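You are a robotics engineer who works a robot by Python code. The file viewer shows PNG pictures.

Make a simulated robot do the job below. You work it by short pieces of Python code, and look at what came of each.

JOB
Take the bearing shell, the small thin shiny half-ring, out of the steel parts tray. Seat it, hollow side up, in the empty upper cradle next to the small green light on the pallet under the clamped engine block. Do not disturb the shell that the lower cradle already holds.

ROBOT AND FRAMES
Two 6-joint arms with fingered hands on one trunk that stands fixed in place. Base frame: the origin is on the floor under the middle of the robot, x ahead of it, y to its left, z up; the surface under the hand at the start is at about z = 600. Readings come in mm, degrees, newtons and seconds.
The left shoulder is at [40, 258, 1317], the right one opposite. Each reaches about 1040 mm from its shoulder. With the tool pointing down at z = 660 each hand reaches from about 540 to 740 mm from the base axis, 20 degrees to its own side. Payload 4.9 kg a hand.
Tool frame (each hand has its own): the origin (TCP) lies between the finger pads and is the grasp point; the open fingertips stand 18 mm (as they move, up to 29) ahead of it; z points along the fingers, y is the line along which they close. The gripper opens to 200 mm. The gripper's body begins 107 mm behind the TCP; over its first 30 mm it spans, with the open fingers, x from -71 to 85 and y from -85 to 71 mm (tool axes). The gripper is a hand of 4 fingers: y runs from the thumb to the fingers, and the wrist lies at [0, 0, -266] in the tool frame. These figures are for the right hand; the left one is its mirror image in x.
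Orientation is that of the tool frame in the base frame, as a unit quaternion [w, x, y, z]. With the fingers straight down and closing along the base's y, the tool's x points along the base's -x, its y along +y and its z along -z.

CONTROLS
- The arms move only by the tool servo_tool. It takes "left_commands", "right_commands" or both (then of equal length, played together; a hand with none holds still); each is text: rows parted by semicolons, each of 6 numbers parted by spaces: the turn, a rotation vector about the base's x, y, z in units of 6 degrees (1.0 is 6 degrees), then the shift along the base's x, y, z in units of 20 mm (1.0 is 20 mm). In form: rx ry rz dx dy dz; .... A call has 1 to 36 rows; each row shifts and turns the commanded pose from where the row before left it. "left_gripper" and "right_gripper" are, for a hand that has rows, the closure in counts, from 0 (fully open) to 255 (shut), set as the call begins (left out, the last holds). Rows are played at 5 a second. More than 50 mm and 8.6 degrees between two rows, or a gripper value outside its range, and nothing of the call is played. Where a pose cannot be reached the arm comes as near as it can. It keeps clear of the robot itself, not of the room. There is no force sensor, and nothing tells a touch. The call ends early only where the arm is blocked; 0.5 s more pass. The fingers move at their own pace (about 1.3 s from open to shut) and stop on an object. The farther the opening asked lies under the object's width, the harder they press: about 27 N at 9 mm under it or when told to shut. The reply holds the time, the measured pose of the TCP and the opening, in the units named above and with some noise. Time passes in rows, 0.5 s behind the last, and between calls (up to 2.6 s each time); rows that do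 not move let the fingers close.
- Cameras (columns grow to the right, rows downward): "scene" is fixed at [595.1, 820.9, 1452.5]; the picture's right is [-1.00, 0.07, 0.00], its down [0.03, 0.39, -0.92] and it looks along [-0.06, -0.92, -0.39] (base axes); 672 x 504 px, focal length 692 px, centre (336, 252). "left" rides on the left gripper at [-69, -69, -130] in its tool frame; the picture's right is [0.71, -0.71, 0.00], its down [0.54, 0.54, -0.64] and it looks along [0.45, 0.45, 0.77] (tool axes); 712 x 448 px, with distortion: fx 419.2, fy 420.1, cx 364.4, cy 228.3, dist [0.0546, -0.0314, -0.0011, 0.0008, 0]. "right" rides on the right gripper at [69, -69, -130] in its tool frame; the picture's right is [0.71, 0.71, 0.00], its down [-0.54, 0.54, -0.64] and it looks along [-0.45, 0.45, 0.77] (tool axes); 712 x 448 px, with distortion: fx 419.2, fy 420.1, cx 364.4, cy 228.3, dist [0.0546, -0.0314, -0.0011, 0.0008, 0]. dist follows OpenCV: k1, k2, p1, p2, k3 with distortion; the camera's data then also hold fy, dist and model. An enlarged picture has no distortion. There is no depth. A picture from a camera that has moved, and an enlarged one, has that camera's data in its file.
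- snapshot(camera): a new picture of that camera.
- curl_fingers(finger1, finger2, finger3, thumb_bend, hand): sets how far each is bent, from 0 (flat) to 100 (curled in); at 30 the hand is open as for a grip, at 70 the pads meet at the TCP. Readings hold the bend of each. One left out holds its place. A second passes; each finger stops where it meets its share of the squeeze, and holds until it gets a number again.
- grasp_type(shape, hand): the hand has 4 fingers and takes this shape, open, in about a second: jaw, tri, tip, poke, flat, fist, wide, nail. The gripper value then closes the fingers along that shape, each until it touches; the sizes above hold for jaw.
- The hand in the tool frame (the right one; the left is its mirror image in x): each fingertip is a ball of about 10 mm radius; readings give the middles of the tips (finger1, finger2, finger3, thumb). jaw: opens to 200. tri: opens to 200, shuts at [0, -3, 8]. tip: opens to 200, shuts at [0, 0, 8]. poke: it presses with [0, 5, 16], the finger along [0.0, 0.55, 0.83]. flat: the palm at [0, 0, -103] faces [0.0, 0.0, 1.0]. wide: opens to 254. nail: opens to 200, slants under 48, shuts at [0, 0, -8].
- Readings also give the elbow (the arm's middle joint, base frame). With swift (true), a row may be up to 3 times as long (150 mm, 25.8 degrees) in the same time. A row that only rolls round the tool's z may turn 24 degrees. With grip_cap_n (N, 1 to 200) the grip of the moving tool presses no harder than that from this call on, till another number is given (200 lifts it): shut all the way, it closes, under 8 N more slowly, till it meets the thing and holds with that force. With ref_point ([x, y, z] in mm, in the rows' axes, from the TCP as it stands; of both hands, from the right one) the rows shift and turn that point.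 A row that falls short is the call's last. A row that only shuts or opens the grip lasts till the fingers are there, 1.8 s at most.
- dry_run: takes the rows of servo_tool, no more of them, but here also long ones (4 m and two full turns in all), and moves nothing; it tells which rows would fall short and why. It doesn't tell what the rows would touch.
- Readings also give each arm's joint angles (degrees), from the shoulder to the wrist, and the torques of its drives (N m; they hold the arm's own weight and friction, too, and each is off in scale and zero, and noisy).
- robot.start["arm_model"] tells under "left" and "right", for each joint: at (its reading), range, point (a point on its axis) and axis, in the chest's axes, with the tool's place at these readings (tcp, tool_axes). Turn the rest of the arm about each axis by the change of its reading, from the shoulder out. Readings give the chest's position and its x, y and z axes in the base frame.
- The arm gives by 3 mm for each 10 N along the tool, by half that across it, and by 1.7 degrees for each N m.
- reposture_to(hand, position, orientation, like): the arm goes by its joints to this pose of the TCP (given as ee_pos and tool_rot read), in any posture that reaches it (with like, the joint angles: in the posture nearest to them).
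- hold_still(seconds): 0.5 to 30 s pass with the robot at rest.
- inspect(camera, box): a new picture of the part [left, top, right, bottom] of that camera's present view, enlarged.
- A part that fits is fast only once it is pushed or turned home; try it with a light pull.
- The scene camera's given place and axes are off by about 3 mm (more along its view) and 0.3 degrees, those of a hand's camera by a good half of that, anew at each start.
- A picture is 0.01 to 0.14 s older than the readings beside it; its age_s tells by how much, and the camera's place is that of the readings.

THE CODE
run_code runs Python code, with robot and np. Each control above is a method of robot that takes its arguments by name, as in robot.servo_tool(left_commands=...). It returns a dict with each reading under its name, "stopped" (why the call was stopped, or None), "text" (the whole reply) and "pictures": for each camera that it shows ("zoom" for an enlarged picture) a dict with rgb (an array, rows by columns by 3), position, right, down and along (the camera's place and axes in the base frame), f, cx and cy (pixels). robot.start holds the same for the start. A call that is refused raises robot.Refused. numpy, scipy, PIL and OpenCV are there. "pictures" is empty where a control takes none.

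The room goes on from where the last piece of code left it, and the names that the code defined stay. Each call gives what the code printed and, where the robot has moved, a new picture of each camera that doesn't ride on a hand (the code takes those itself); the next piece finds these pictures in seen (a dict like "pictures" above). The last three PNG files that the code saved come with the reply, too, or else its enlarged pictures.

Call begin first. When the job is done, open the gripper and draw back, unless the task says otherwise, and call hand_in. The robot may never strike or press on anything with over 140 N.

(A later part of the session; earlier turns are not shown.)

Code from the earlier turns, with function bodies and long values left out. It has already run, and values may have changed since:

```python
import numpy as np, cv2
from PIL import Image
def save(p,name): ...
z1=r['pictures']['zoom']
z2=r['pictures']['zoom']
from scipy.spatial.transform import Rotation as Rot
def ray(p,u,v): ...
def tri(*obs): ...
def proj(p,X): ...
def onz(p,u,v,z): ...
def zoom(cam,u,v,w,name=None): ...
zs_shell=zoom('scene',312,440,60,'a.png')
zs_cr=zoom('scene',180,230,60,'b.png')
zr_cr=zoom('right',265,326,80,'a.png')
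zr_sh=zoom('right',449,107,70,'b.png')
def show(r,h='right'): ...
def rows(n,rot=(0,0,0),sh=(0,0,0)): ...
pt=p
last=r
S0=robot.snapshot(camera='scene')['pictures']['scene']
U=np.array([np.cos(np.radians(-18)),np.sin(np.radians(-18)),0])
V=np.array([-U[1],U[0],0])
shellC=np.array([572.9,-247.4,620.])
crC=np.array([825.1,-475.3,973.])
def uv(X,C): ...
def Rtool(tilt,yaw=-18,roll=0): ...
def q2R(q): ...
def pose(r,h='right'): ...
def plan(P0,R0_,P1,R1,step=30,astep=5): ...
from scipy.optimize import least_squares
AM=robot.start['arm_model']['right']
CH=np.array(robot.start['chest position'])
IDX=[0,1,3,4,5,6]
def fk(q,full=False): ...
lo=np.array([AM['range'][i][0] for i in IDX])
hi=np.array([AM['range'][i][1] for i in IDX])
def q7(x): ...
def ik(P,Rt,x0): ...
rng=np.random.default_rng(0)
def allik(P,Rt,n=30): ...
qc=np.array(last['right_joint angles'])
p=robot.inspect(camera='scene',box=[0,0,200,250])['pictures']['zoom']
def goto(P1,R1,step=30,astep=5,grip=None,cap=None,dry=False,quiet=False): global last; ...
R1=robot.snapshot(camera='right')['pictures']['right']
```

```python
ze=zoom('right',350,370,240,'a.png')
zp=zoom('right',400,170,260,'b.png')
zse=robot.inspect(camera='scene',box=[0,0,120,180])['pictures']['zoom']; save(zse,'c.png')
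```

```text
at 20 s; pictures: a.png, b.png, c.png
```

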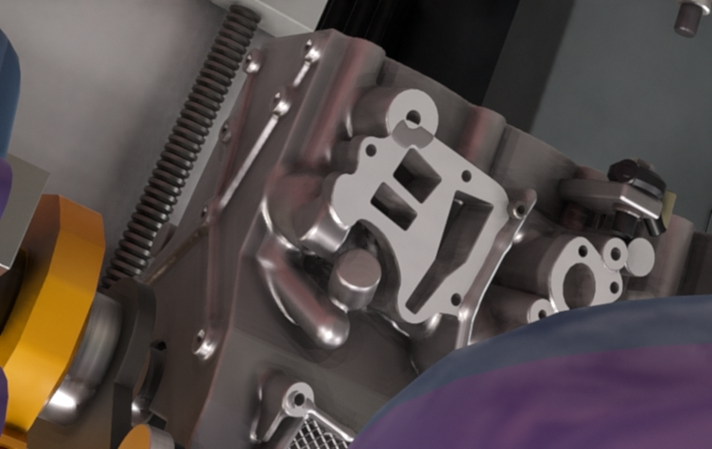

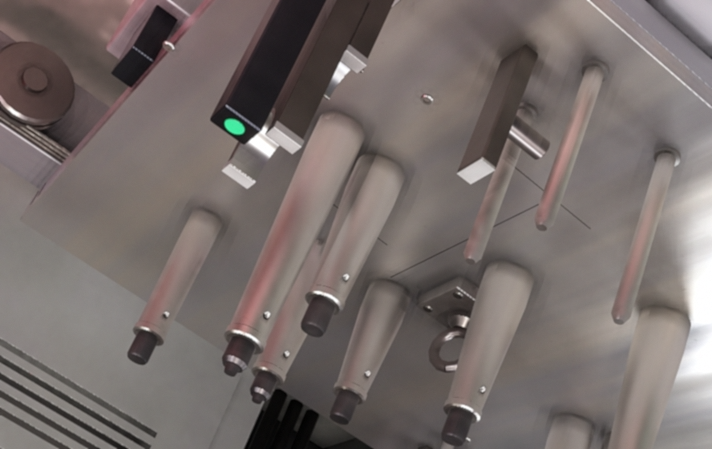

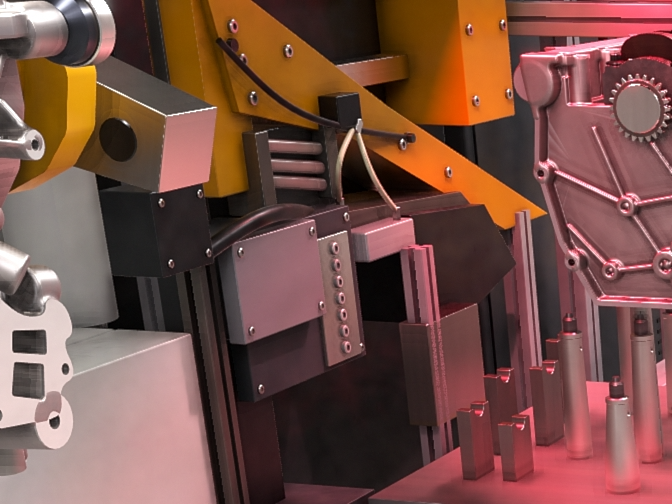

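```python
for n,a,b in [('hole',(ze,413,116),(zse,55,421)),('hole2',(ze,371,150),(zse,66,369)),('eye',(ze,298,398),(zse,35,144)),('tallpin',(zp,231,372),(S0,80,215)),('pin2',(zp,311,329),(S0,66,254)),('thin1',(zp,543,226),(S0,156,282)),('light',(zp,234,127),(zs_cr,459,104))]:
    X,e=tri(a,b);print(n,X,e,uv(X,crC))
print(onz(S0,200,330,800),onz(S0,220,297,800))
print(tri((R1,410,11),(z2,440,407)))
```

```text
hole [1046.41 -338.83 1159.07] [1.57, 1.57] [ 168.31  198.18 1159.07]
hole2 [1040.73 -354.82 1186.93] [1.95, 1.95] [ 167.84  181.22 1186.93]
eye [1031.28 -344.03 1317.43] [1.29, 1.29] [ 155.53  188.56 1317.43]
tallpin [ 997.26 -439.74 1008.24] [2.99, 2.99] [ 152.74   87.02 1008.24]
pin2 [1021.71 -402.3   943.85] [2.06, 2.06] [164.43 130.18 943.85]
thin1 [ 844.42 -320.23  919.29] [2.35, 2.35] [-29.55 153.45 919.29]
light [ 798.89 -491.73  980.4 ] [2.74, 2.74] [-19.85 -23.72 980.4 ]
[ 777.13 -349.66  800.  ] [ 751.34 -487.71  800.  ]
(array([ 751.61, -497.98,  793.66]), [2.0, 2.0])
at 20 s; pictures: none, as the robot has not moved
```

```python
goto([400,-470,1150],Rtool(0,-20))
qc=np.array(last['right_joint angles'])
for T,t in [([430,-380,900],10),([450,-400,880],20),([480,-420,900],20),([430,-480,900],10)]:
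    Rt=Rtool(t)
    for s in allik(np.array(T,float),Rt,14):
        path=np.array([fk(qc+(q7(s)-qc)*a)[0] for a in np.linspace(0,1,21)])
        a=path[0];d=path[-1]-a;d/=np.linalg.norm(d)
        print(T,t,s,'dev',np.linalg.norm(np.cross(path-a,d),axis=1).max().round(),'min',path.min(0),'max',path.max(0))
```

```text
t 20.9 stopped None pos [475.7, -451.4, 1234.7] rot [0.25, 0.224, 0.94, -0.06] gap 199.5 bend [30.0, 30.0, 30.0, 30.0]
  tips [[109.0, 0.2, 7.7], [0.2, 108.7, 8.0], [-109.4, -0.2, 8.3], [-0.6, -109.4, 7.9]] 
  q [24.4, 92.0, 0.0, 131.8, -139.4, 117.4, 116.0] tau [12.97, 17.85, -1.34, -3.9, -0.94, -0.92, -0.06] elbow [66.0, -632.4, 1339.9]
[430, -380, 900] 10 [ -40.42  134.22  128.36 -116.41   36.42  168.96] dev 59.0 min [ 430.   -467.14  900.  ] max [ 499.31 -380.   1236.25]
[430, -380, 900] 10 [  -8.07   45.91  128.35   86.18 -126.72   -0.94] dev 306.0 min [ 430.   -449.06  900.  ] max [ 666.89 -163.93 1412.5 ]
[430, -380, 900] 10 [-40.4  134.14 128.35  82.3  -36.48   7.59] dev 258.0 min [ 418.42 -449.06  900.  ] max [ 548.2  -172.61 1236.25]
[450, -400, 880] 20 [ -15.65   50.95  128.95   67.45 -104.26  -10.33] dev 300.0 min [ 450.   -449.06  880.  ] max [ 658.39 -163.89 1360.11]
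[450, -400, 880] 20 [ -44.72  129.46  128.97 -145.69   40.87 -172.  ] dev 82.0 min [ 450.09 -490.18  879.88] max [ 523.2  -399.83 1236.25]
[450, -400, 880] 20 [-44.6  129.13 128.95  55.64 -40.94  28.64] dev 244.0 min [ 436.07 -449.06  880.  ] max [ 540.59 -188.12 1236.25]
[480, -420, 900] 20 [  -9.75   52.04  125.02   72.29 -106.48  -11.86] dev 290.0 min [ 474.89 -449.06  900.  ] max [ 675.27 -173.44 1386.51]
[480, -420, 900] 20 [-41.03 128.02 125.02  65.51 -38.93  16.43] dev 247.0 min [ 439.38 -449.06  900.  ] max [ 573.49 -194.59 1236.25]
at 21 s; pictures: scene
```

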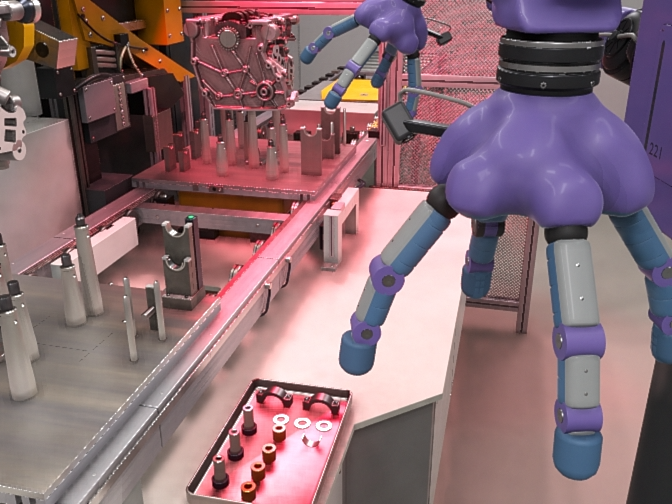

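```python
print(last['text'][:400])
def R2q(R): x,y,z,w=R.as_quat(); return [float(w),float(x),float(y),float(z)]
qg=np.array([-15.65,50.95,0,128.95,67.45,-104.26,-10.33])
try:
    last=robot.reposture_to(hand='right',position=[450,-400,880],orientation=R2q(Rtool(20)),like=[float(x) for x in qg]); show(last)
except robot.Refused as e: print('refused',e)
```

```text
t: 20.9
left_ee_pos: [443.8, 405.7, 1200.8]
left_tool_rot: [0.0, 0.001, 1.0, 0.001]
left_finger_gap: 199.7
left_shape: jaw
left_bend: [30.0, 30.0, 30.0, 30.0]
left_fingertips: [[-110.0, 0.2, 7.7], [0.1, 108.8, 8.4], [109.8, -0.1, 7.6], [0.1, -110.2, 8.1]]
left_joint angles: [-1.4, 137.3, 0.0, 117.8, -70.0, 81.3, -93.4]
left_joint torques: [14.58, 11.93, 0.65, -6.81, -0.05, -0.04, 0.09]
left_elbow:
t 29.7 stopped None pos [448.7, -400.1, 879.8] rot [0.172, 0.154, 0.973, -0.027] gap 199.5 bend [30.0, 30.0, 30.0, 30.0]
  tips [[109.0, 0.2, 7.7], [0.2, 108.7, 8.0], [-109.4, -0.2, 8.3], [-0.6, -109.4, 7.9]] 
  q [-15.6, 50.7, 0.0, 129.2, 67.4, -104.7, -10.2] tau [11.6, 15.46, -1.3, 8.04, -0.45, -0.11, -0.07] elbow [7.9, -548.1, 1078.7]
at 30 s; pictures: scene
```

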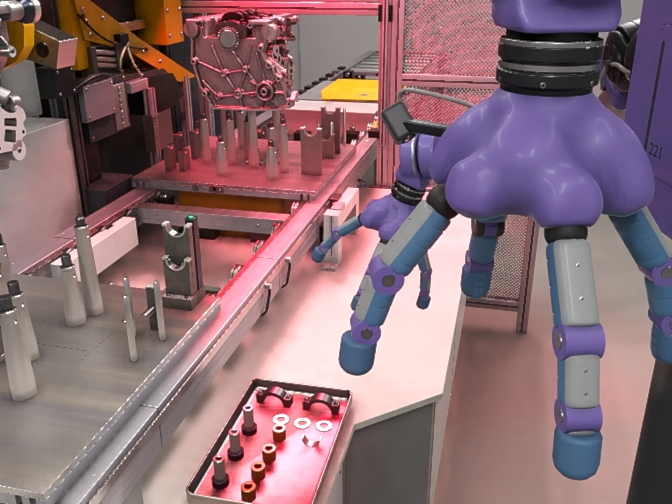

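```python
last=robot.grasp_type(shape='tip',hand='right')
last=robot.servo_tool(right_commands='0 0 0 0 0 0',right_gripper=195); show(last)
RT=Rtool(20); zt=RT.as_matrix()[:,2]
goto(shellC+15.8*U+[0,0,-5.5]-8*zt,RT,dry=True)
goto(crC+15.8*U+[0,0,-11.4]-8*zt,RT,dry=True)
goto(crC+15.8*U+[0,0,60]-8*zt,RT,dry=True)
R2=robot.snapshot(camera='right')['pictures']['right']; save(R2,'a.png')
```

```text
t 33.8 stopped None pos [448.9, -400.2, 879.8] rot [0.172, 0.155, 0.973, -0.028] gap 46.7 bend [0.0, 61.0, 1.0, 61.0]
  tips [[144.9, 0.3, -10.9], [0.6, 32.4, 6.6], [-138.1, -0.6, -6.4], [0.9, -33.5, 8.0]] 
  q [-15.5, 50.6, 0.0, 129.2, 67.4, -104.9, -10.2] tau [10.87, 16.05, -0.58, 7.87, -0.46, -0.06, -0.04] elbow [6.7, -547.5, 1078.3]
every row is in reach
right fingertips at the last pose, as now bent (base frame): [[454.0, -209.0, 584.0], [599.0, -222.0, 616.0], [708.0, -291.0, 675.0], [579.0, -284.0, 615.0]]
every row is in reach
right fingertips at the last pose, as now bent (base frame): [[707.0, -437.0, 931.0], [851.0, -450.0, 963.0], [961.0, -519.0, 1022.0], [832.0, -512.0, 962.0]]
every row is in reach
right fingertips at the last pose, as now bent (base frame): [[706.0, -437.0, 1002.0], [851.0, -450.0, 1034.0], [960.0, -519.0, 1093.0], [831.0, -512.0, 1033.0]]
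at 34 s; pictures: scene, a.png
```

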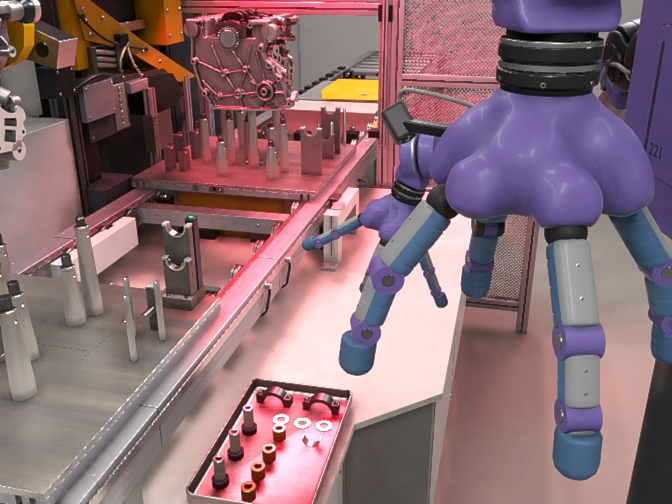

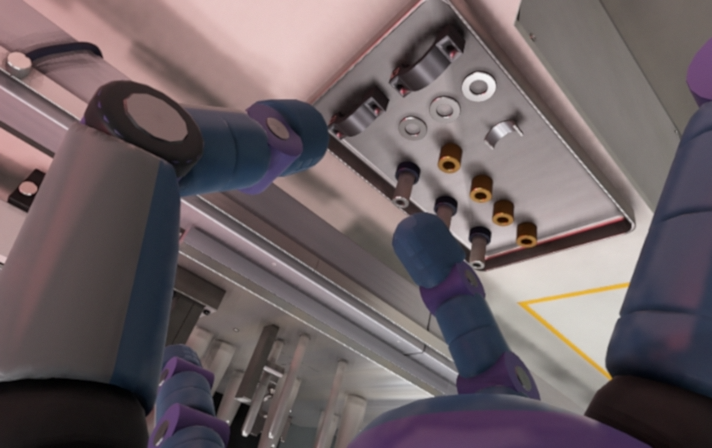

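```python
for n,a,b in [('bolt1',(R2,401,201),(z1,87,181)),('bolt3',(R2,478,264),(S0,219,457)),('sensor',(R2,18,63),(S0,270,281))]:
    X,e=tri(a,b);print(n,X,e,uv(X,shellC))
print('rail',[uv(tri((R2,428,353),(S0,157,406))[0],shellC),tri((R2,428,353),(S0,157,406))[1]])
G0=shellC+15.8*U+[0,0,-5.5]-8*zt
goto(G0-120*zt+[0,0,10],RT,step=20)
last=robot.hold_still(seconds=0.5); show(last)
R3=robot.snapshot(camera='right')['pictures']['right']; save(R3,'a.png')
```

```text
bolt1 [ 691.43 -296.07  657.88] [1.62, 1.62] [127.77  -9.66 657.88]
bolt3 [ 733.51 -152.66  659.58] [0.65, 0.65] [123.47 139.74 659.58]
sensor [ 651.65 -653.24  753.  ] [2.31, 2.31] [ 200.3  -361.64  753.  ]
rail [array([213.69, 166.67, 766.08]), [1.47, 1.47]]
t 36.7 stopped None pos [547.4, -237.8, 743.9] rot [0.171, 0.155, 0.972, -0.029] gap 47.1 bend [0.0, 61.0, 0.0, 61.0]
  tips [[146.6, -0.3, -13.6], [0.3, 32.8, 7.8], [-146.2, 0.0, -12.6], [0.9, -33.5, 8.0]] 
  q [-1.3, -8.9, 0.0, 102.8, 15.6, -98.8, -43.9] tau [16.13, -0.35, -0.55, 12.53, -0.23, 0.29, -0.16] elbow [65.6, -202.1, 949.7]
t 37.2 stopped None pos [547.4, -237.7, 743.9] rot [0.172, 0.155, 0.972, -0.028] gap 47.1 bend [0.0, 61.0, 0.0, 61.0]
  tips [[146.6, -0.3, -13.6], [0.3, 32.8, 7.8], [-146.2, 0.0, -12.6], [0.9, -33.5, 8.0]] 
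  q [-1.3, -8.8, 0.0, 102.9, 15.6, -98.7, -44.0] tau [16.56, -1.3, -1.52, 12.55, -0.17, 0.16, 0.03] elbow [62.8, -201.0, 947.5]
at 37 s; pictures: scene, a.png
```

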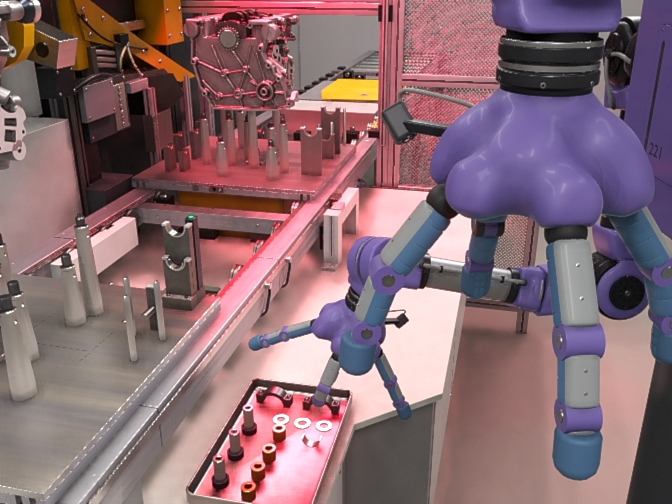

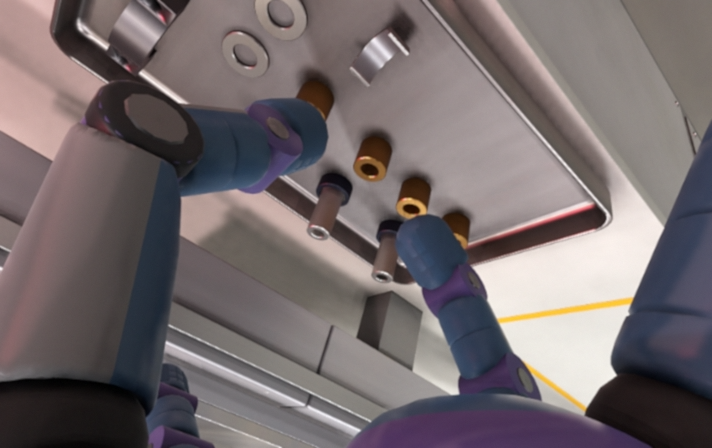

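```python
def zoomat(cam,X,w,name=None):
    p=robot.snapshot(camera=cam)['pictures'][cam]
    u,v=proj(p,X); 
    W,H=(672,504) if cam=='scene' else (712,448)
    h=w*H/W
    u=np.clip(u,w/2,W-w/2);v=np.clip(v,h/2,H-h/2)
    return zoom(cam,u,v,w,name)
views=[]
v1=zoomat('right',shellC+[0,0,-4],118,'a.png'); views.append((v1,last))
goto(shellC+[0,0,75]-30*U-45*V,Rtool(20,-18+0),step=15); last=robot.hold_still(seconds=0.5)
v2=zoomat('right',shellC+[0,0,-4],118,'b.png'); views.append((v2,last))
goto(shellC+[0,0,100]+20*U+70*V,Rtool(15,-18+0),step=15); last=robot.hold_still(seconds=0.5)
v3=zoomat('right',shellC+[0,0,-4],118,'c.png'); views.append((v3,last))
```

```text
t 38.6 stopped None pos [530.3, -281.4, 696.1] rot [0.171, 0.152, 0.973, -0.025] gap 47.1 bend [0.0, 61.0, 0.0, 61.0]
  tips [[146.6, -0.3, -13.6], [0.3, 32.8, 7.8], [-146.2, 0.0, -12.6], [0.9, -33.5, 8.0]] 
  q [-4.3, -0.7, 0.0, 99.5, 20.3, -90.9, -44.9] tau [15.0, 2.12, -0.58, 13.31, -0.31, 0.26, -0.01] elbow [44.8, -251.7, 943.3]
t 40.7 stopped None pos [588.2, -215.6, 712.2] rot [0.143, 0.153, 0.978, -0.019] gap 47.1 bend [0.0, 61.0, 0.0, 61.0]
  tips [[146.6, -0.3, -13.6], [0.3, 32.8, 7.8], [-146.2, 0.0, -12.6], [0.9, -33.5, 8.0]] 
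  q [6.9, -9.1, 0.0, 89.6, 15.4, -96.6, -42.7] tau [19.42, -1.98, -1.05, 13.25, -0.23, 0.08, -0.13] elbow [116.3, -198.7, 954.1]
at 41 s; pictures: scene, a.png, b.png, c.png
```

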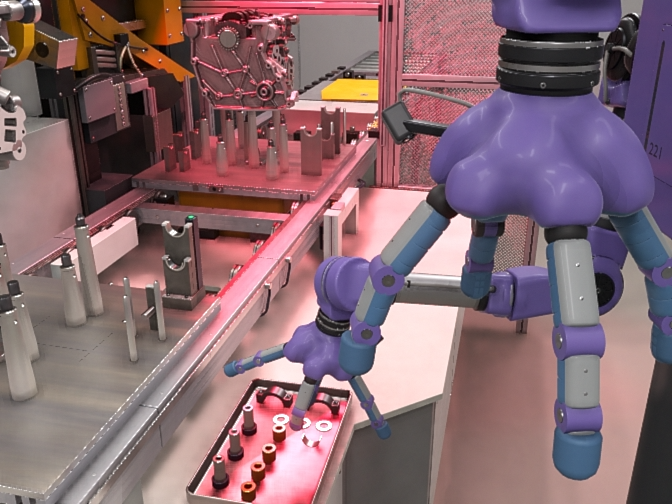

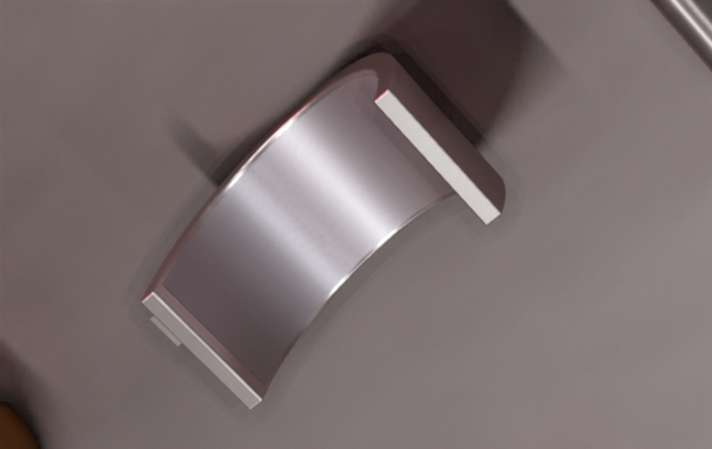

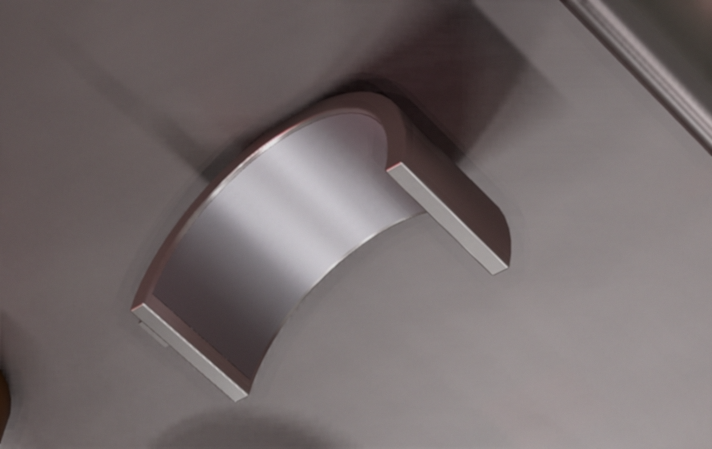

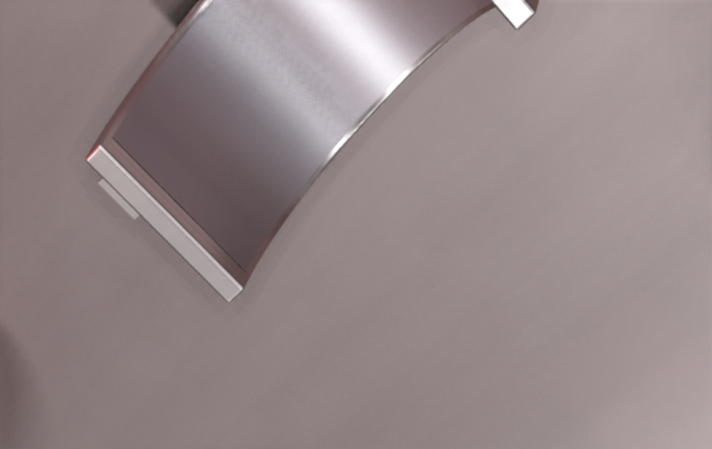

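```python
print([l for l in last['text'].split('\n') if not l.startswith('left')])
obs={'A-y':[(v1,388,90),(v2,401,162),(zr_sh,397,140)],'A+y':[(v1,500,213),(v2,508,266),(v3,534,12),(zr_sh,463,190)],'B-y':[(v1,142,301),(v2,131,311),(v3,86,159),(zr_sh,258,297)],'B+y':[(v1,250,408),(v2,235,401),(v3,228,302),(zr_sh,324,345)]}
cs={}
for n,o in obs.items():
    X,e=tri(*o[:-1]); X2,e2=tri(*o); cs[n]=X; print(n,X,e,uv(X,shellC),'|',X2,e2)
print(np.mean(list(cs.values()),0))
for p,r in views: 
    P,Rr=pose(r); print(Rr.inv().apply(p['position']-P), Rr.inv().apply(p['along']))
```

```text
['t: 41.2', 'right_ee_pos: [588.1, -215.7, 712.1]', 'right_tool_rot: [0.143, 0.153, 0.978, -0.019]', 'right_finger_gap: 47.1', 'right_shape: tip', 'right_bend: [0.0, 61.0, 0.0, 61.0]', 'right_fingertips: [[146.6, -0.3, -13.6], [0.3, 32.8, 7.8], [-146.2, 0.0, -12.6], [0.9, -33.5, 8.0]]', 'right_joint angles: [6.8, -9.0, 0.0, 89.6, 15.5, -96.5, -42.8]', 'right_joint torques: [19.58, -0.76, -0.6, 13.33, -0.22, 0.2, -0.02]', 'right_elbow: [115.0, -199.1, 954.2]', 'chest position: [-0.5, 1.3, 1317.7]', 'chest axes: [[1.0, 0.0, 0.0], [0.0, 1.0, 0.0], [0.0, 0.0, 1.0]]']
A-y [ 551.89 -252.38  628.54] [0.49, 0.49] [-18.44 -11.23 628.54] | [ 554.29 -251.72  625.64] [0.94, 0.47, 0.49]
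A+y [ 559.25 -236.87  625.36] [1.03, 0.46, 0.6] [-16.23   5.8  625.36] | [ 559.54 -236.75  625.07] [1.13, 0.44, 0.44, 0.27]
B-y [ 587.43 -262.44  625.93] [1.11, 0.57, 0.64] [ 18.46  -9.82 625.93] | [ 588.5  -262.36  624.76] [1.27, 0.69, 0.31, 0.35]
B+y [ 592.33 -247.77  625.81] [1.09, 0.52, 0.66] [ 18.59   5.65 625.81] | [ 593.29 -247.58  624.82] [1.27, 0.59, 0.33, 0.39]
[ 572.72 -249.86  626.41]
[  68.25  -68.76 -130.91] [-0.45  0.45  0.77]
[  67.63  -67.77 -130.89] [-0.45  0.46  0.76]
[  67.61  -67.96 -130.88] [-0.45  0.45  0.77]
at 41 s; pictures: none, as the robot has not moved
```

```python
OBS=[]  # (name,pic,u,v,cam)
def add(n,p,u,v,cam): OBS.append((n,p,u,v,cam))
for n,o in obs.items():
    for p,u,v in o: add(n,p,u,v,'h')
for n,b in {'A-y':(448,208),'A+y':(424,265),'B-y':(246,177),'B+y':(220,233)}.items(): add(n,zs_shell,*b,'s')
cp={'Fo+':((326,374),(131,185)),'Fi+':((349,348),(179,188)),'Fi-':((254,311),(224,155)),'Fo-':((231,338),(174,152)),
'Ni+':((461,226),(382,207)),'No+':((488,197),(430,211)),'No-':((389,158),(471,177)),'Ni-':((364,188),(423,173)),'light':((264,189),(459,104))}
for n,(a,b) in cp.items(): add(n,zr_cr,*a,'h'); add(n,zs_cr,*b,'s')
add('light',zp,234,127,'h')
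def corr(p,c,extra=None):
    B=np.array([p['right'],p['down'],p['along']]).T
    q=dict(p); 
    pos=p['position']+B@c[:3]; B2=B@Rot.from_rotvec(np.radians(c[3:6])).as_matrix()
    if extra is not None:
        pos=pos+extra[:3]; B2=Rot.from_rotvec(np.radians(extra[3:])).as_matrix()@B2
    q['position']=pos;q['right'],q['down'],q['along']=B2.T
    return q
def bundle(verbose=True,sp=0.4,sr=0.1):
    names=sorted({o[0] for o in OBS}); pics=[]
    for o in OBS:
        if o[4]=='h' and not any(o[1] is p for p in pics): pics.append(o[1])
    X0=np.array([tri(*[(o[1],o[2],o[3]) for o in OBS if o[0]==n])[0] for n in names])
    nP=len(pics)
    pi=[next((i for i,p in enumerate(pics) if p is o[1]),-1) for o in OBS]
    def f(x):
        ch,csn=x[:6],x[6:12];ex=x[12:12+6*nP].reshape(-1,6);X=x[12+6*nP:].reshape(-1,3)
        res=[ch[:3]/1.5,ch[3:]/0.15,csn[:3]/[2.5,2.5,4],csn[3:]/0.25,(ex/[sp,sp,sp,sr,sr,sr]).ravel()]
        cache={}
        for o,i in zip(OBS,pi):
            if id(o[1]) not in cache: cache[id(o[1])]=corr(o[1],ch,ex[i]) if o[4]=='h' else corr(o[1],csn)
            res.append((proj(cache[id(o[1])],X[names.index(o[0])])-o[2:4])/1.2)
        return np.concatenate(res)
    s=least_squares(f,np.r_[np.zeros(12+6*nP),X0.ravel()])
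    x=s.x; C=np.linalg.inv(s.jac.T@s.jac); sd=np.sqrt(np.diag(C))
    X=dict(zip(names,x[12+6*nP:].reshape(-1,3)))
    if verbose:
        print('hand',x[:6],sd[:6]);print('scene',x[6:12],sd[6:12]);print(x[12:12+6*nP].reshape(-1,6));print('cost',2*s.cost,len(s.fun)-len(x))
        for i,n in enumerate(names): print(n,X[n],sd[12+6*nP+3*i:][:3])
    return x[:6],x[6:12],X
CHd,CSc,XX=bundle()
```

```text
hand [ 0.45 -0.03  0.15  0.   -0.01 -0.05] [1.38 1.4  1.34 0.1  0.11 0.13]
scene [-0.87 -0.72  1.82  0.13 -0.11  0.26] [2.26 2.3  2.79 0.11 0.12 0.15]
[[ 0.28  0.15  0.32  0.04 -0.14  0.04]
 [-0.19 -0.11 -0.33 -0.02  0.12 -0.04]
 [ 0.02 -0.   -0.02 -0.01 -0.   -0.  ]
 [-0.16 -0.   -0.02 -0.01  0.03  0.02]
 [ 0.01  0.01 -0.   -0.01  0.02  0.01]
 [ 0.02 -0.02  0.04 -0.01 -0.03 -0.01]]
cost 13.830435906417588 37
A+y [ 560.36 -236.17  623.34] [1.53 1.49 1.64]
A-y [ 555.61 -250.98  623.29] [1.54 1.49 1.66]
B+y [ 594.15 -247.08  623.32] [1.58 1.5  1.63]
B-y [ 589.37 -261.93  623.23] [1.58 1.5  1.64]
Fi+ [ 846.95 -473.18  976.07] [2.02 2.   1.74]
Fi- [ 841.6  -489.26  976.11] [2.03 2.   1.75]
Fo+ [ 855.63 -475.65  975.89] [2.03 2.02 1.75]
Fo- [ 850.67 -491.81  975.84] [2.05 2.02 1.76]
Ni+ [ 810.17 -461.45  975.74] [1.94 1.95 1.7 ]
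Ni- [ 805.12 -477.47  975.88] [1.95 1.95 1.72]
No+ [ 801.55 -458.73  975.78] [1.92 1.94 1.69]
No- [ 796.49 -474.98  975.87] [1.93 1.94 1.71]
light [ 800.02 -492.18  983.26] [1.97 1.94 1.72]
at 41 s; pictures: none, as the robot has not moved
```

```python
shellC=np.mean([XX[k] for k in ['A+y','A-y','B+y','B-y']],0); crC=np.mean([XX[k] for k in ['Fi+','Fi-','Ni+','Ni-']],0)
d=(XX['B+y']+XX['B-y']-XX['A+y']-XX['A-y'])/2; print(shellC,crC,np.degrees(np.arctan2(d[1],d[0])),np.linalg.norm(d))
def mark(p,Xs,name,cam,circ=None):
    q=corr(p,CHd if cam=='h' else CSc); im=p['rgb'].copy()
    for X in Xs:
        u,v=proj(q,X); cv2.drawMarker(im,(int(round(u)),int(round(v))),(0,255,0),cv2.MARKER_CROSS,10,1)
    for X,rad in (circ or []):
        u,v=proj(q,X); rr=q['f']*rad/((np.array(X)-q['position'])@q['along']); cv2.circle(im,(int(round(u)),int(round(v))),int(rr),(255,255,0),1)
    Image.fromarray(im).save(name)
Rl=q2R([0.0,-0.498,0.867,0.0]); Xl=np.array([444.1,406.2,1200.7])+Rl.apply([0,16.5,8.5])
mark(pt,[Xl],'c.png','s',[(Xl,9.6)])
def tips(r):
    P,Rr=pose(r); return P+Rr.apply(np.array(r['right_fingertips']))
PIN=shellC+16.2*U+[0,0,-4.5]
goto(PIN-8*zt+[0,0,35],RT,step=12,grip=205); last=robot.hold_still(seconds=0.5); show(last)
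T=tips(last); print([uv(t,shellC) for t in T])
h1=zoomat('right',shellC+[0,0,15]+10*U,260); mark(h1,[XX[k] for k in ['A+y','A-y','B+y','B-y']],'a.png','h',[(T[1],9.6),(T[3],9.6)])
s1=zoomat('scene',shellC+[0,0,15],90); mark(s1,[XX[k] for k in ['A+y','A-y','B+y','B-y']],'b.png','s',[(T[1],9.6),(T[3],9.6)])
```

```text
[ 574.87 -249.04  623.29] [ 825.96 -475.34  975.95] -17.93594594511154 35.497053381301406
t 42.9 stopped None pos [587.2, -252.6, 661.4] rot [0.17, 0.154, 0.973, -0.03] gap 38.4 bend [0.0, 62.0, 0.0, 62.0]
  tips [[146.4, 0.1, -12.8], [0.2, 29.0, 8.2], [-146.2, 0.0, -12.6], [-0.4, -29.8, 8.1]] 
  q [4.9, -4.4, 0.0, 84.3, 12.7, -83.7, -46.1] tau [18.75, 0.51, -0.93, 13.13, -0.36, 0.25, -0.08] elbow [104.5, -231.0, 949.7]
t 43.4 stopped None pos [587.1, -252.5, 661.5] rot [0.17, 0.154, 0.973, -0.03] gap 39.9 bend [0.0, 62.0, 0.0, 62.0]
  tips [[146.4, 0.1, -12.8], [0.2, 29.0, 8.2], [-146.2, 0.0, -12.6], [-0.4, -29.8, 8.1]] 
  q [4.9, -4.5, 0.0, 84.4, 12.7, -83.7, -46.1] tau [19.21, 0.0, -0.83, 12.56, -0.27, 0.18, -0.03] elbow [104.5, -231.0, 949.7]
[array([-129.33,    0.48,  623.76]), array([ 15.32,  29.44, 653.55]), array([145.91,   0.74, 723.05]), array([ 15.81, -29.36, 654.2 ])]
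at 43 s; pictures: scene, c.png, a.png, b.png
```

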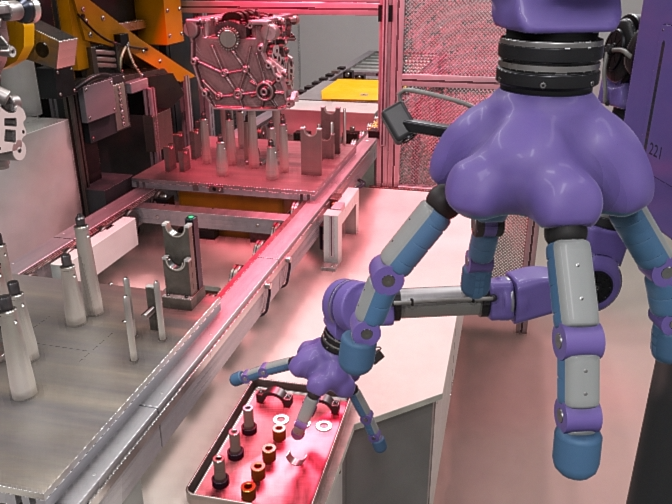

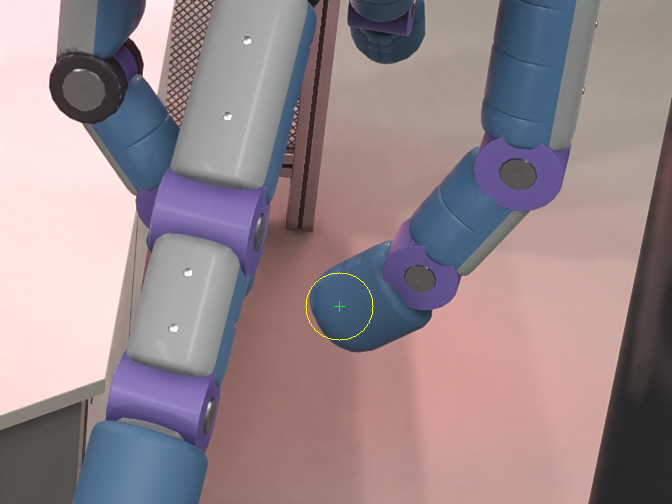

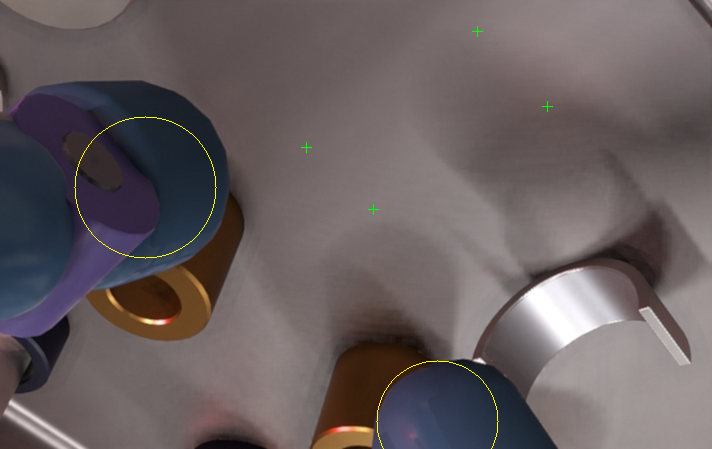

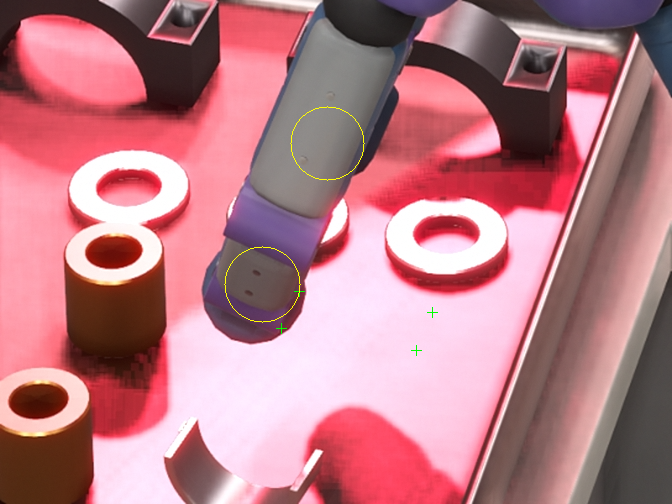

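```python
z1b=robot.inspect(camera='scene',box=[230,370,370,475])['pictures']['zoom']
S1=robot.snapshot(camera='scene')['pictures']['scene']
a=cv2.resize(S0['rgb'][360:504,170:370],None,fx=3,fy=3,interpolation=cv2.INTER_CUBIC);b=cv2.resize(S1['rgb'][360:504,170:370],None,fx=3,fy=3,interpolation=cv2.INTER_CUBIC)
Image.fromarray(np.hstack([a,b])).save('a.png')
s2=zoom('scene',295,459,60,'b.png')
h2=zoomat('right',shellC+15*U+50*V,170,'c.png')
```

```text
at 43 s; pictures: a.png, b.png, c.png
```

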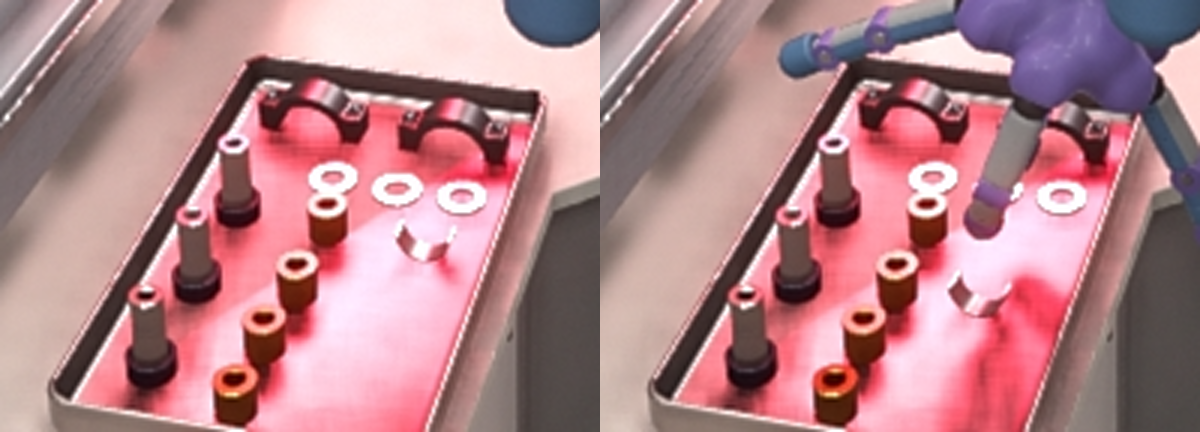

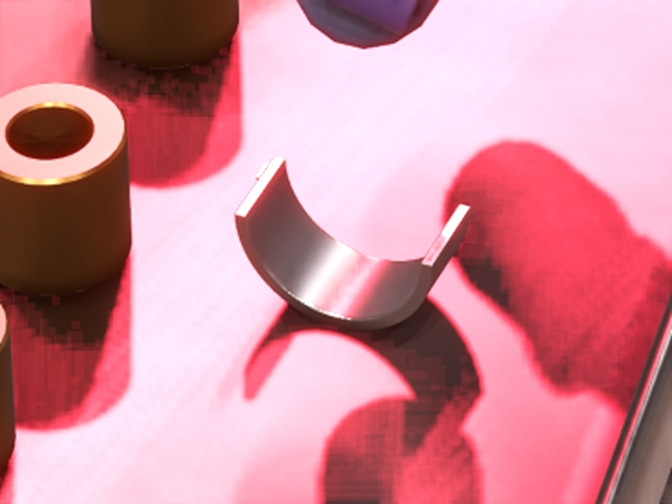

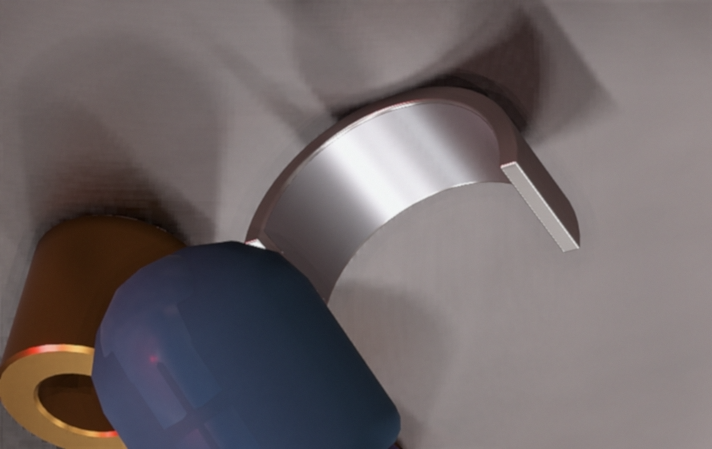

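```python
ims=[]
for k in range(4):
    last=robot.hold_still(seconds=[0.5,0.6,3,0.7][k]); p=zoom('scene',295,459,60); ims.append(p['rgb'][100:380,180:520])
Image.fromarray(np.hstack(ims)).save('a.png'); s2=p; save(s2,'b.png')
h2=zoomat('right',shellC+15*U+50*V,170,'c.png')
```

```text
at 48 s; pictures: scene, a.png, b.png, c.png
```

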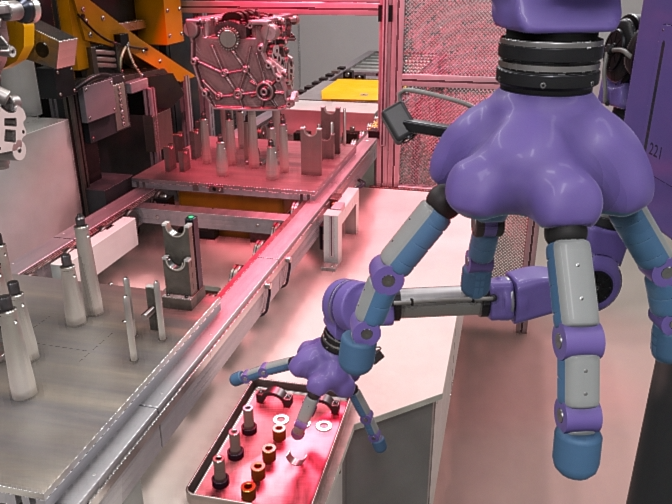

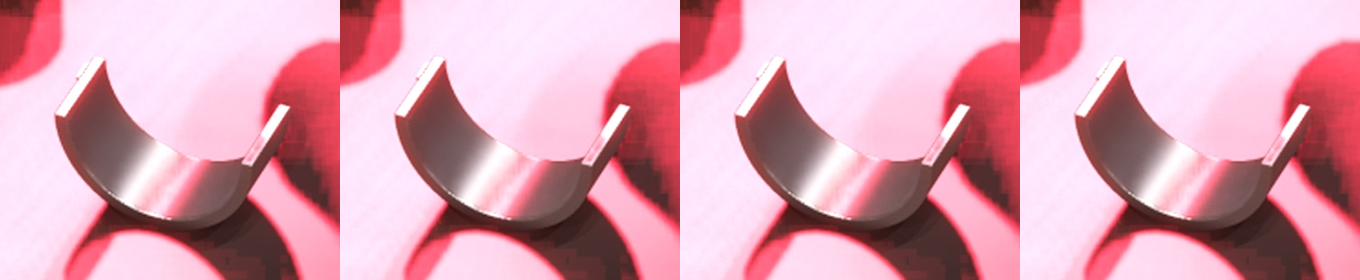

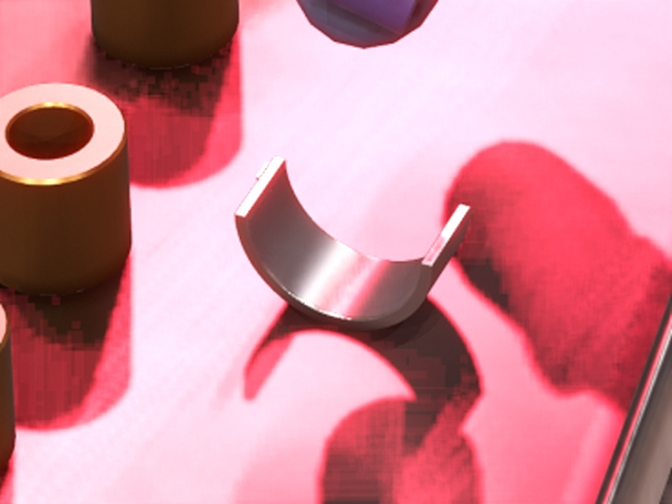

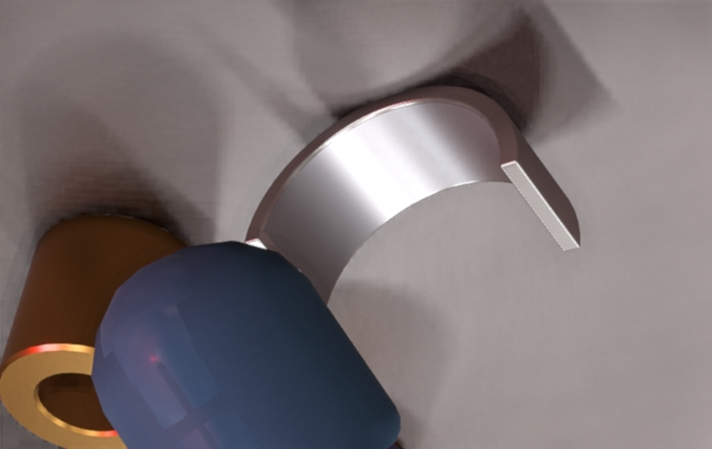

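```python
RS,WS=17.75,15.6
LOC={'A-y':[-RS,-WS/2,0],'A+y':[-RS,WS/2,0],'B-y':[RS,-WS/2,0],'B+y':[RS,WS/2,0],'A-yi':[-RS+2,-WS/2,0],'A+yi':[-RS+2,WS/2,0],'B-yi':[RS-2,-WS/2,0],'B+yi':[RS-2,WS/2,0]}
def shR(x): return Rot.from_euler('ZXY',x[3:6],degrees=True)
def fitshell(ob,x0,prior=None):
    qs=[corr(p,CHd if c=='h' else CSc) for n,p,u,v,c in ob]
    def f(x):
        r=[(proj(q,x[:3]+shR(x).apply(LOC[o[0]]))-o[2:4])/(1.5 if o[4]=='s' else 3) for q,o in zip(qs,ob)]
        if prior: r.append(prior(x))
        return np.concatenate(r)
    s=least_squares(f,x0); print('fit',s.x,'res',s.fun); return s.x
ob=[('A-y',s2,470,207,'s'),('A+y',s2,431,266,'s'),('B-y',s2,274,157,'s'),('B+y',s2,235,216,'s'),('A-y',h2,516,161,'h'),('A+y',h2,580,247,'h'),('B-y',h2,245,243,'h')]
xs=fitshell(ob,np.r_[shellC+15*U+50*V,-18,0,0]); print(uv(xs[:3],shellC))
def shellpts(x,n=13):
    out=[]
    for w in (-WS/2,WS/2):
        for a in np.linspace(0,np.pi,n): out.append(x[:3]+shR(x).apply([RS*np.cos(a),w,-RS*np.sin(a)]))
    return out
mark(h2,shellpts(xs),'a.png','h'); mark(s2,shellpts(xs),'b.png','s')
for n,a,b in [('bush2',(corr(R3,CHd),369,170),(corr(z1,CSc),187,374)),('bush3',(corr(R3,CHd),410,208),(corr(z1,CSc),134,460)),('bolt2',(corr(R3,CHd),383,276),(corr(z1,CSc),21,295))]:
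    X,e=tri(a,b);print(n,X,e,uv(X,xs[:3]))
```

```text
fit [ 604.34 -199.54  622.96  -24.95   -0.19   -0.09] res [ 0.05  0.69  0.94  0.54  0.95  0.79  0.69 -0.08 -1.2   0.95 -1.31  0.66 -1.08  0.98]
[ 12.73  56.18 622.96]
bush2 [ 654.07 -216.07  628.77] [0.64, 0.64] [ 52.41  -0.35 628.77]
bush3 [ 672.43 -169.37  627.99] [0.73, 0.73] [ 55.44  49.73 627.99]
bolt2 [ 703.87 -173.26  689.66] [11.88, 11.88] [ 86.54  55.75 689.66]
at 48 s; pictures: a.png, b.png
```

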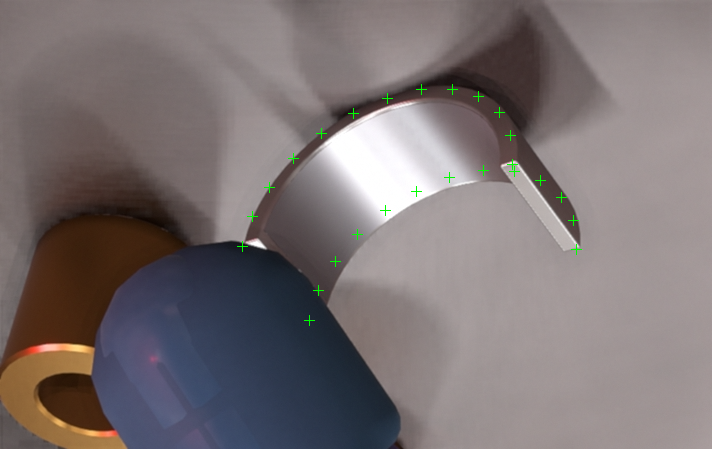

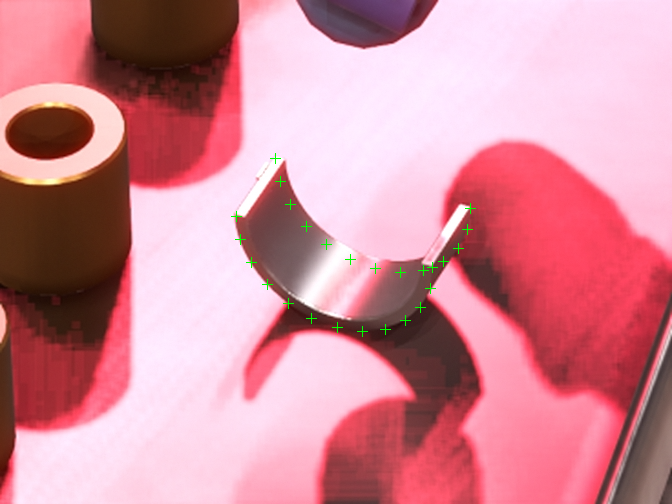

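```python
def frame(yaw): 
    u=np.array([np.cos(np.radians(yaw)),np.sin(np.radians(yaw)),0]); return u,np.array([-u[1],u[0],0])
U2,V2=frame(xs[3])
qn=np.array(last['right_joint angles'])[IDX]
for t in [20,17,14]:
    Rg=Rtool(t,xs[3]); zg=Rg.as_matrix()[:,2]
    PIN=xs[:3]+16.2*U2+[0,0,-4.5]
    for dz in [0,30]:
        x,e=ik(PIN-8*zg+[0,0,dz],Rg,qn); print(t,dz,x,fk(q7(x),True)[2][3])
        goto(PIN-8*zg+[0,0,dz],Rg,step=10,dry=True)
```

```text
20 0 [ 11.62  -9.56  69.99   1.57 -76.04 -37.36] [ 145.72 -194.8   963.85]
right hand would fall short: row 7 (row 7: the arm would meet the robot's body; short by 9.0 mm and 1.0 degrees; no clear posture reaches the last pose from here; it does with the tool turned by [-5.0, 14.0, -4.0] degrees about the base axes)
right fingertips at the last pose, as now bent (base frame): [[488.0, -146.0, 588.0], [631.0, -181.0, 618.0], [737.0, -262.0, 688.0], [607.0, -233.0, 618.0]]
20 30 [ 10.67 -10.24  75.5    3.46 -81.43 -37.08] [ 139.68 -190.43  962.89]
right hand would fall short: row 5, 6 (row 5: the arm would meet the robot's body; short by 5.0 mm and 1.0 degrees; no clear posture reaches the last pose from here; it does with the tool turned by [6.0, 14.0, 0.0] degrees about the base axes)
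right fingertips at the last pose, as now bent (base frame): [[488.0, -146.0, 618.0], [631.0, -181.0, 649.0], [737.0, -262.0, 718.0], [607.0, -233.0, 648.0]]
17 0 [ 13.53  -8.77  68.35   5.38 -79.54 -36.89] [ 157.63 -199.84  966.79]
every row is in reach
right fingertips at the last pose, as now bent (base frame): [[487.0, -146.0, 595.0], [631.0, -181.0, 618.0], [739.0, -264.0, 681.0], [606.0, -234.0, 618.0]]
17 30 [ 12.59  -9.38  73.89   7.31 -85.11 -36.23] [ 151.71 -195.94  965.51]
right hand would fall short: row 6 (row 6: the arm would meet the robot's body; short by 7.0 mm and 1.0 degrees; no clear posture reaches the last pose from here; it does with the tool turned by [-5.0, 14.0, -3.0] degrees about the base axes)
right fingertips at the last pose, as now bent (base frame): [[487.0, -145.0, 626.0], [631.0, -181.0, 648.0], [740.0, -264.0, 711.0], [607.0, -233.0, 648.0]]
14 0 [ 15.54  -7.98  66.41   9.07 -82.85 -36.32] [ 170.05 -204.92  970.43]
every row is in reach
right fingertips at the last pose, as now bent (base frame): [[486.0, -145.0, 603.0], [631.0, -181.0, 618.0], [742.0, -265.0, 674.0], [607.0, -234.0, 618.0]]
14 30 [ 14.58  -8.52  72.    11.08 -88.58 -35.31] [ 164.14 -201.47  968.79]
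every row is in reach
right fingertips at the last pose, as now bent (base frame): [[486.0, -145.0, 633.0], [631.0, -181.0, 648.0], [742.0, -265.0, 704.0], [606.0, -234.0, 648.0]]
at 48 s; pictures: scene
```

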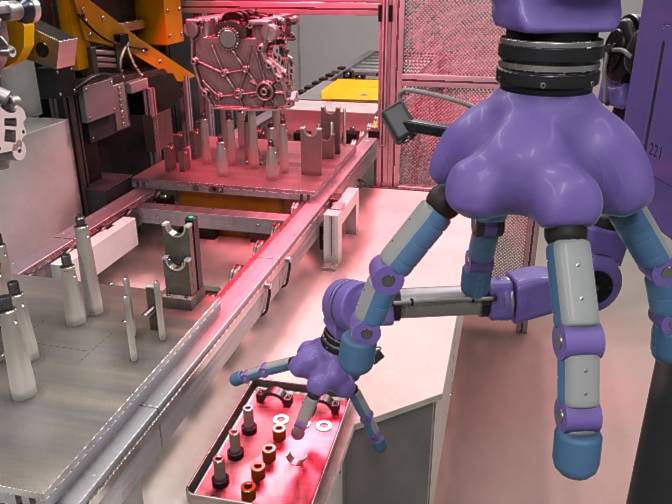

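```python
Rg=Rtool(14,xs[3]); zg=Rg.as_matrix()[:,2]
goto(PIN-8*zg+[0,0,30],Rg,step=8); last=robot.hold_still(seconds=0.5); show(last)
def uv2(X,x): d=np.array(X)-x[:3]; u,v=frame(x[3]); return np.array([d@u,d@v,d[2]])
T=tips(last); print([uv2(t,xs) for t in T])
h3=zoomat('right',xs[:3]+[0,0,8]+8*U2,240); mark(h3,shellpts(xs),'a.png','h',[(T[1],9.6),(T[3],9.6)])
s3=zoomat('scene',xs[:3]+[0,0,15],80); mark(s3,shellpts(xs),'b.png','s',[(T[1],9.6),(T[3],9.6)])
```

```text
t 50.2 stopped None pos [617.2, -206.8, 655.9] rot [0.118, 0.215, 0.969, -0.028] gap 39.9 bend [0.0, 62.0, 0.0, 62.0]
  tips [[146.4, 0.1, -12.8], [0.2, 29.0, 8.2], [-146.2, 0.0, -12.6], [-0.4, -29.8, 8.1]] 
  q [14.5, -8.7, 0.0, 72.1, 10.8, -88.7, -35.2] tau [23.76, -0.55, -0.98, 12.28, -0.14, 0.1, -0.05] elbow [164.7, -202.2, 965.1]
t 50.7 stopped None pos [617.1, -206.8, 655.9] rot [0.119, 0.215, 0.969, -0.027] gap 39.9 bend [0.0, 62.0, 0.0, 62.0]
  tips [[146.4, 0.1, -12.8], [0.2, 29.0, 8.2], [-146.2, 0.0, -12.6], [-0.4, -29.8, 8.1]] 
  q [14.5, -8.7, 0.0, 72.1, 10.8, -88.6, -35.3] tau [22.38, -0.88, -1.15, 12.77, -0.27, 0.12, -0.08] elbow [164.7, -202.2, 965.1]
[array([-130.51,   -0.92,    9.9 ]), array([16.47, 27.79, 24.91]), array([153.43,  -1.34,  80.58]), array([ 16.94, -31.01,  25.22])]
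at 51 s; pictures: scene, a.png, b.png
```

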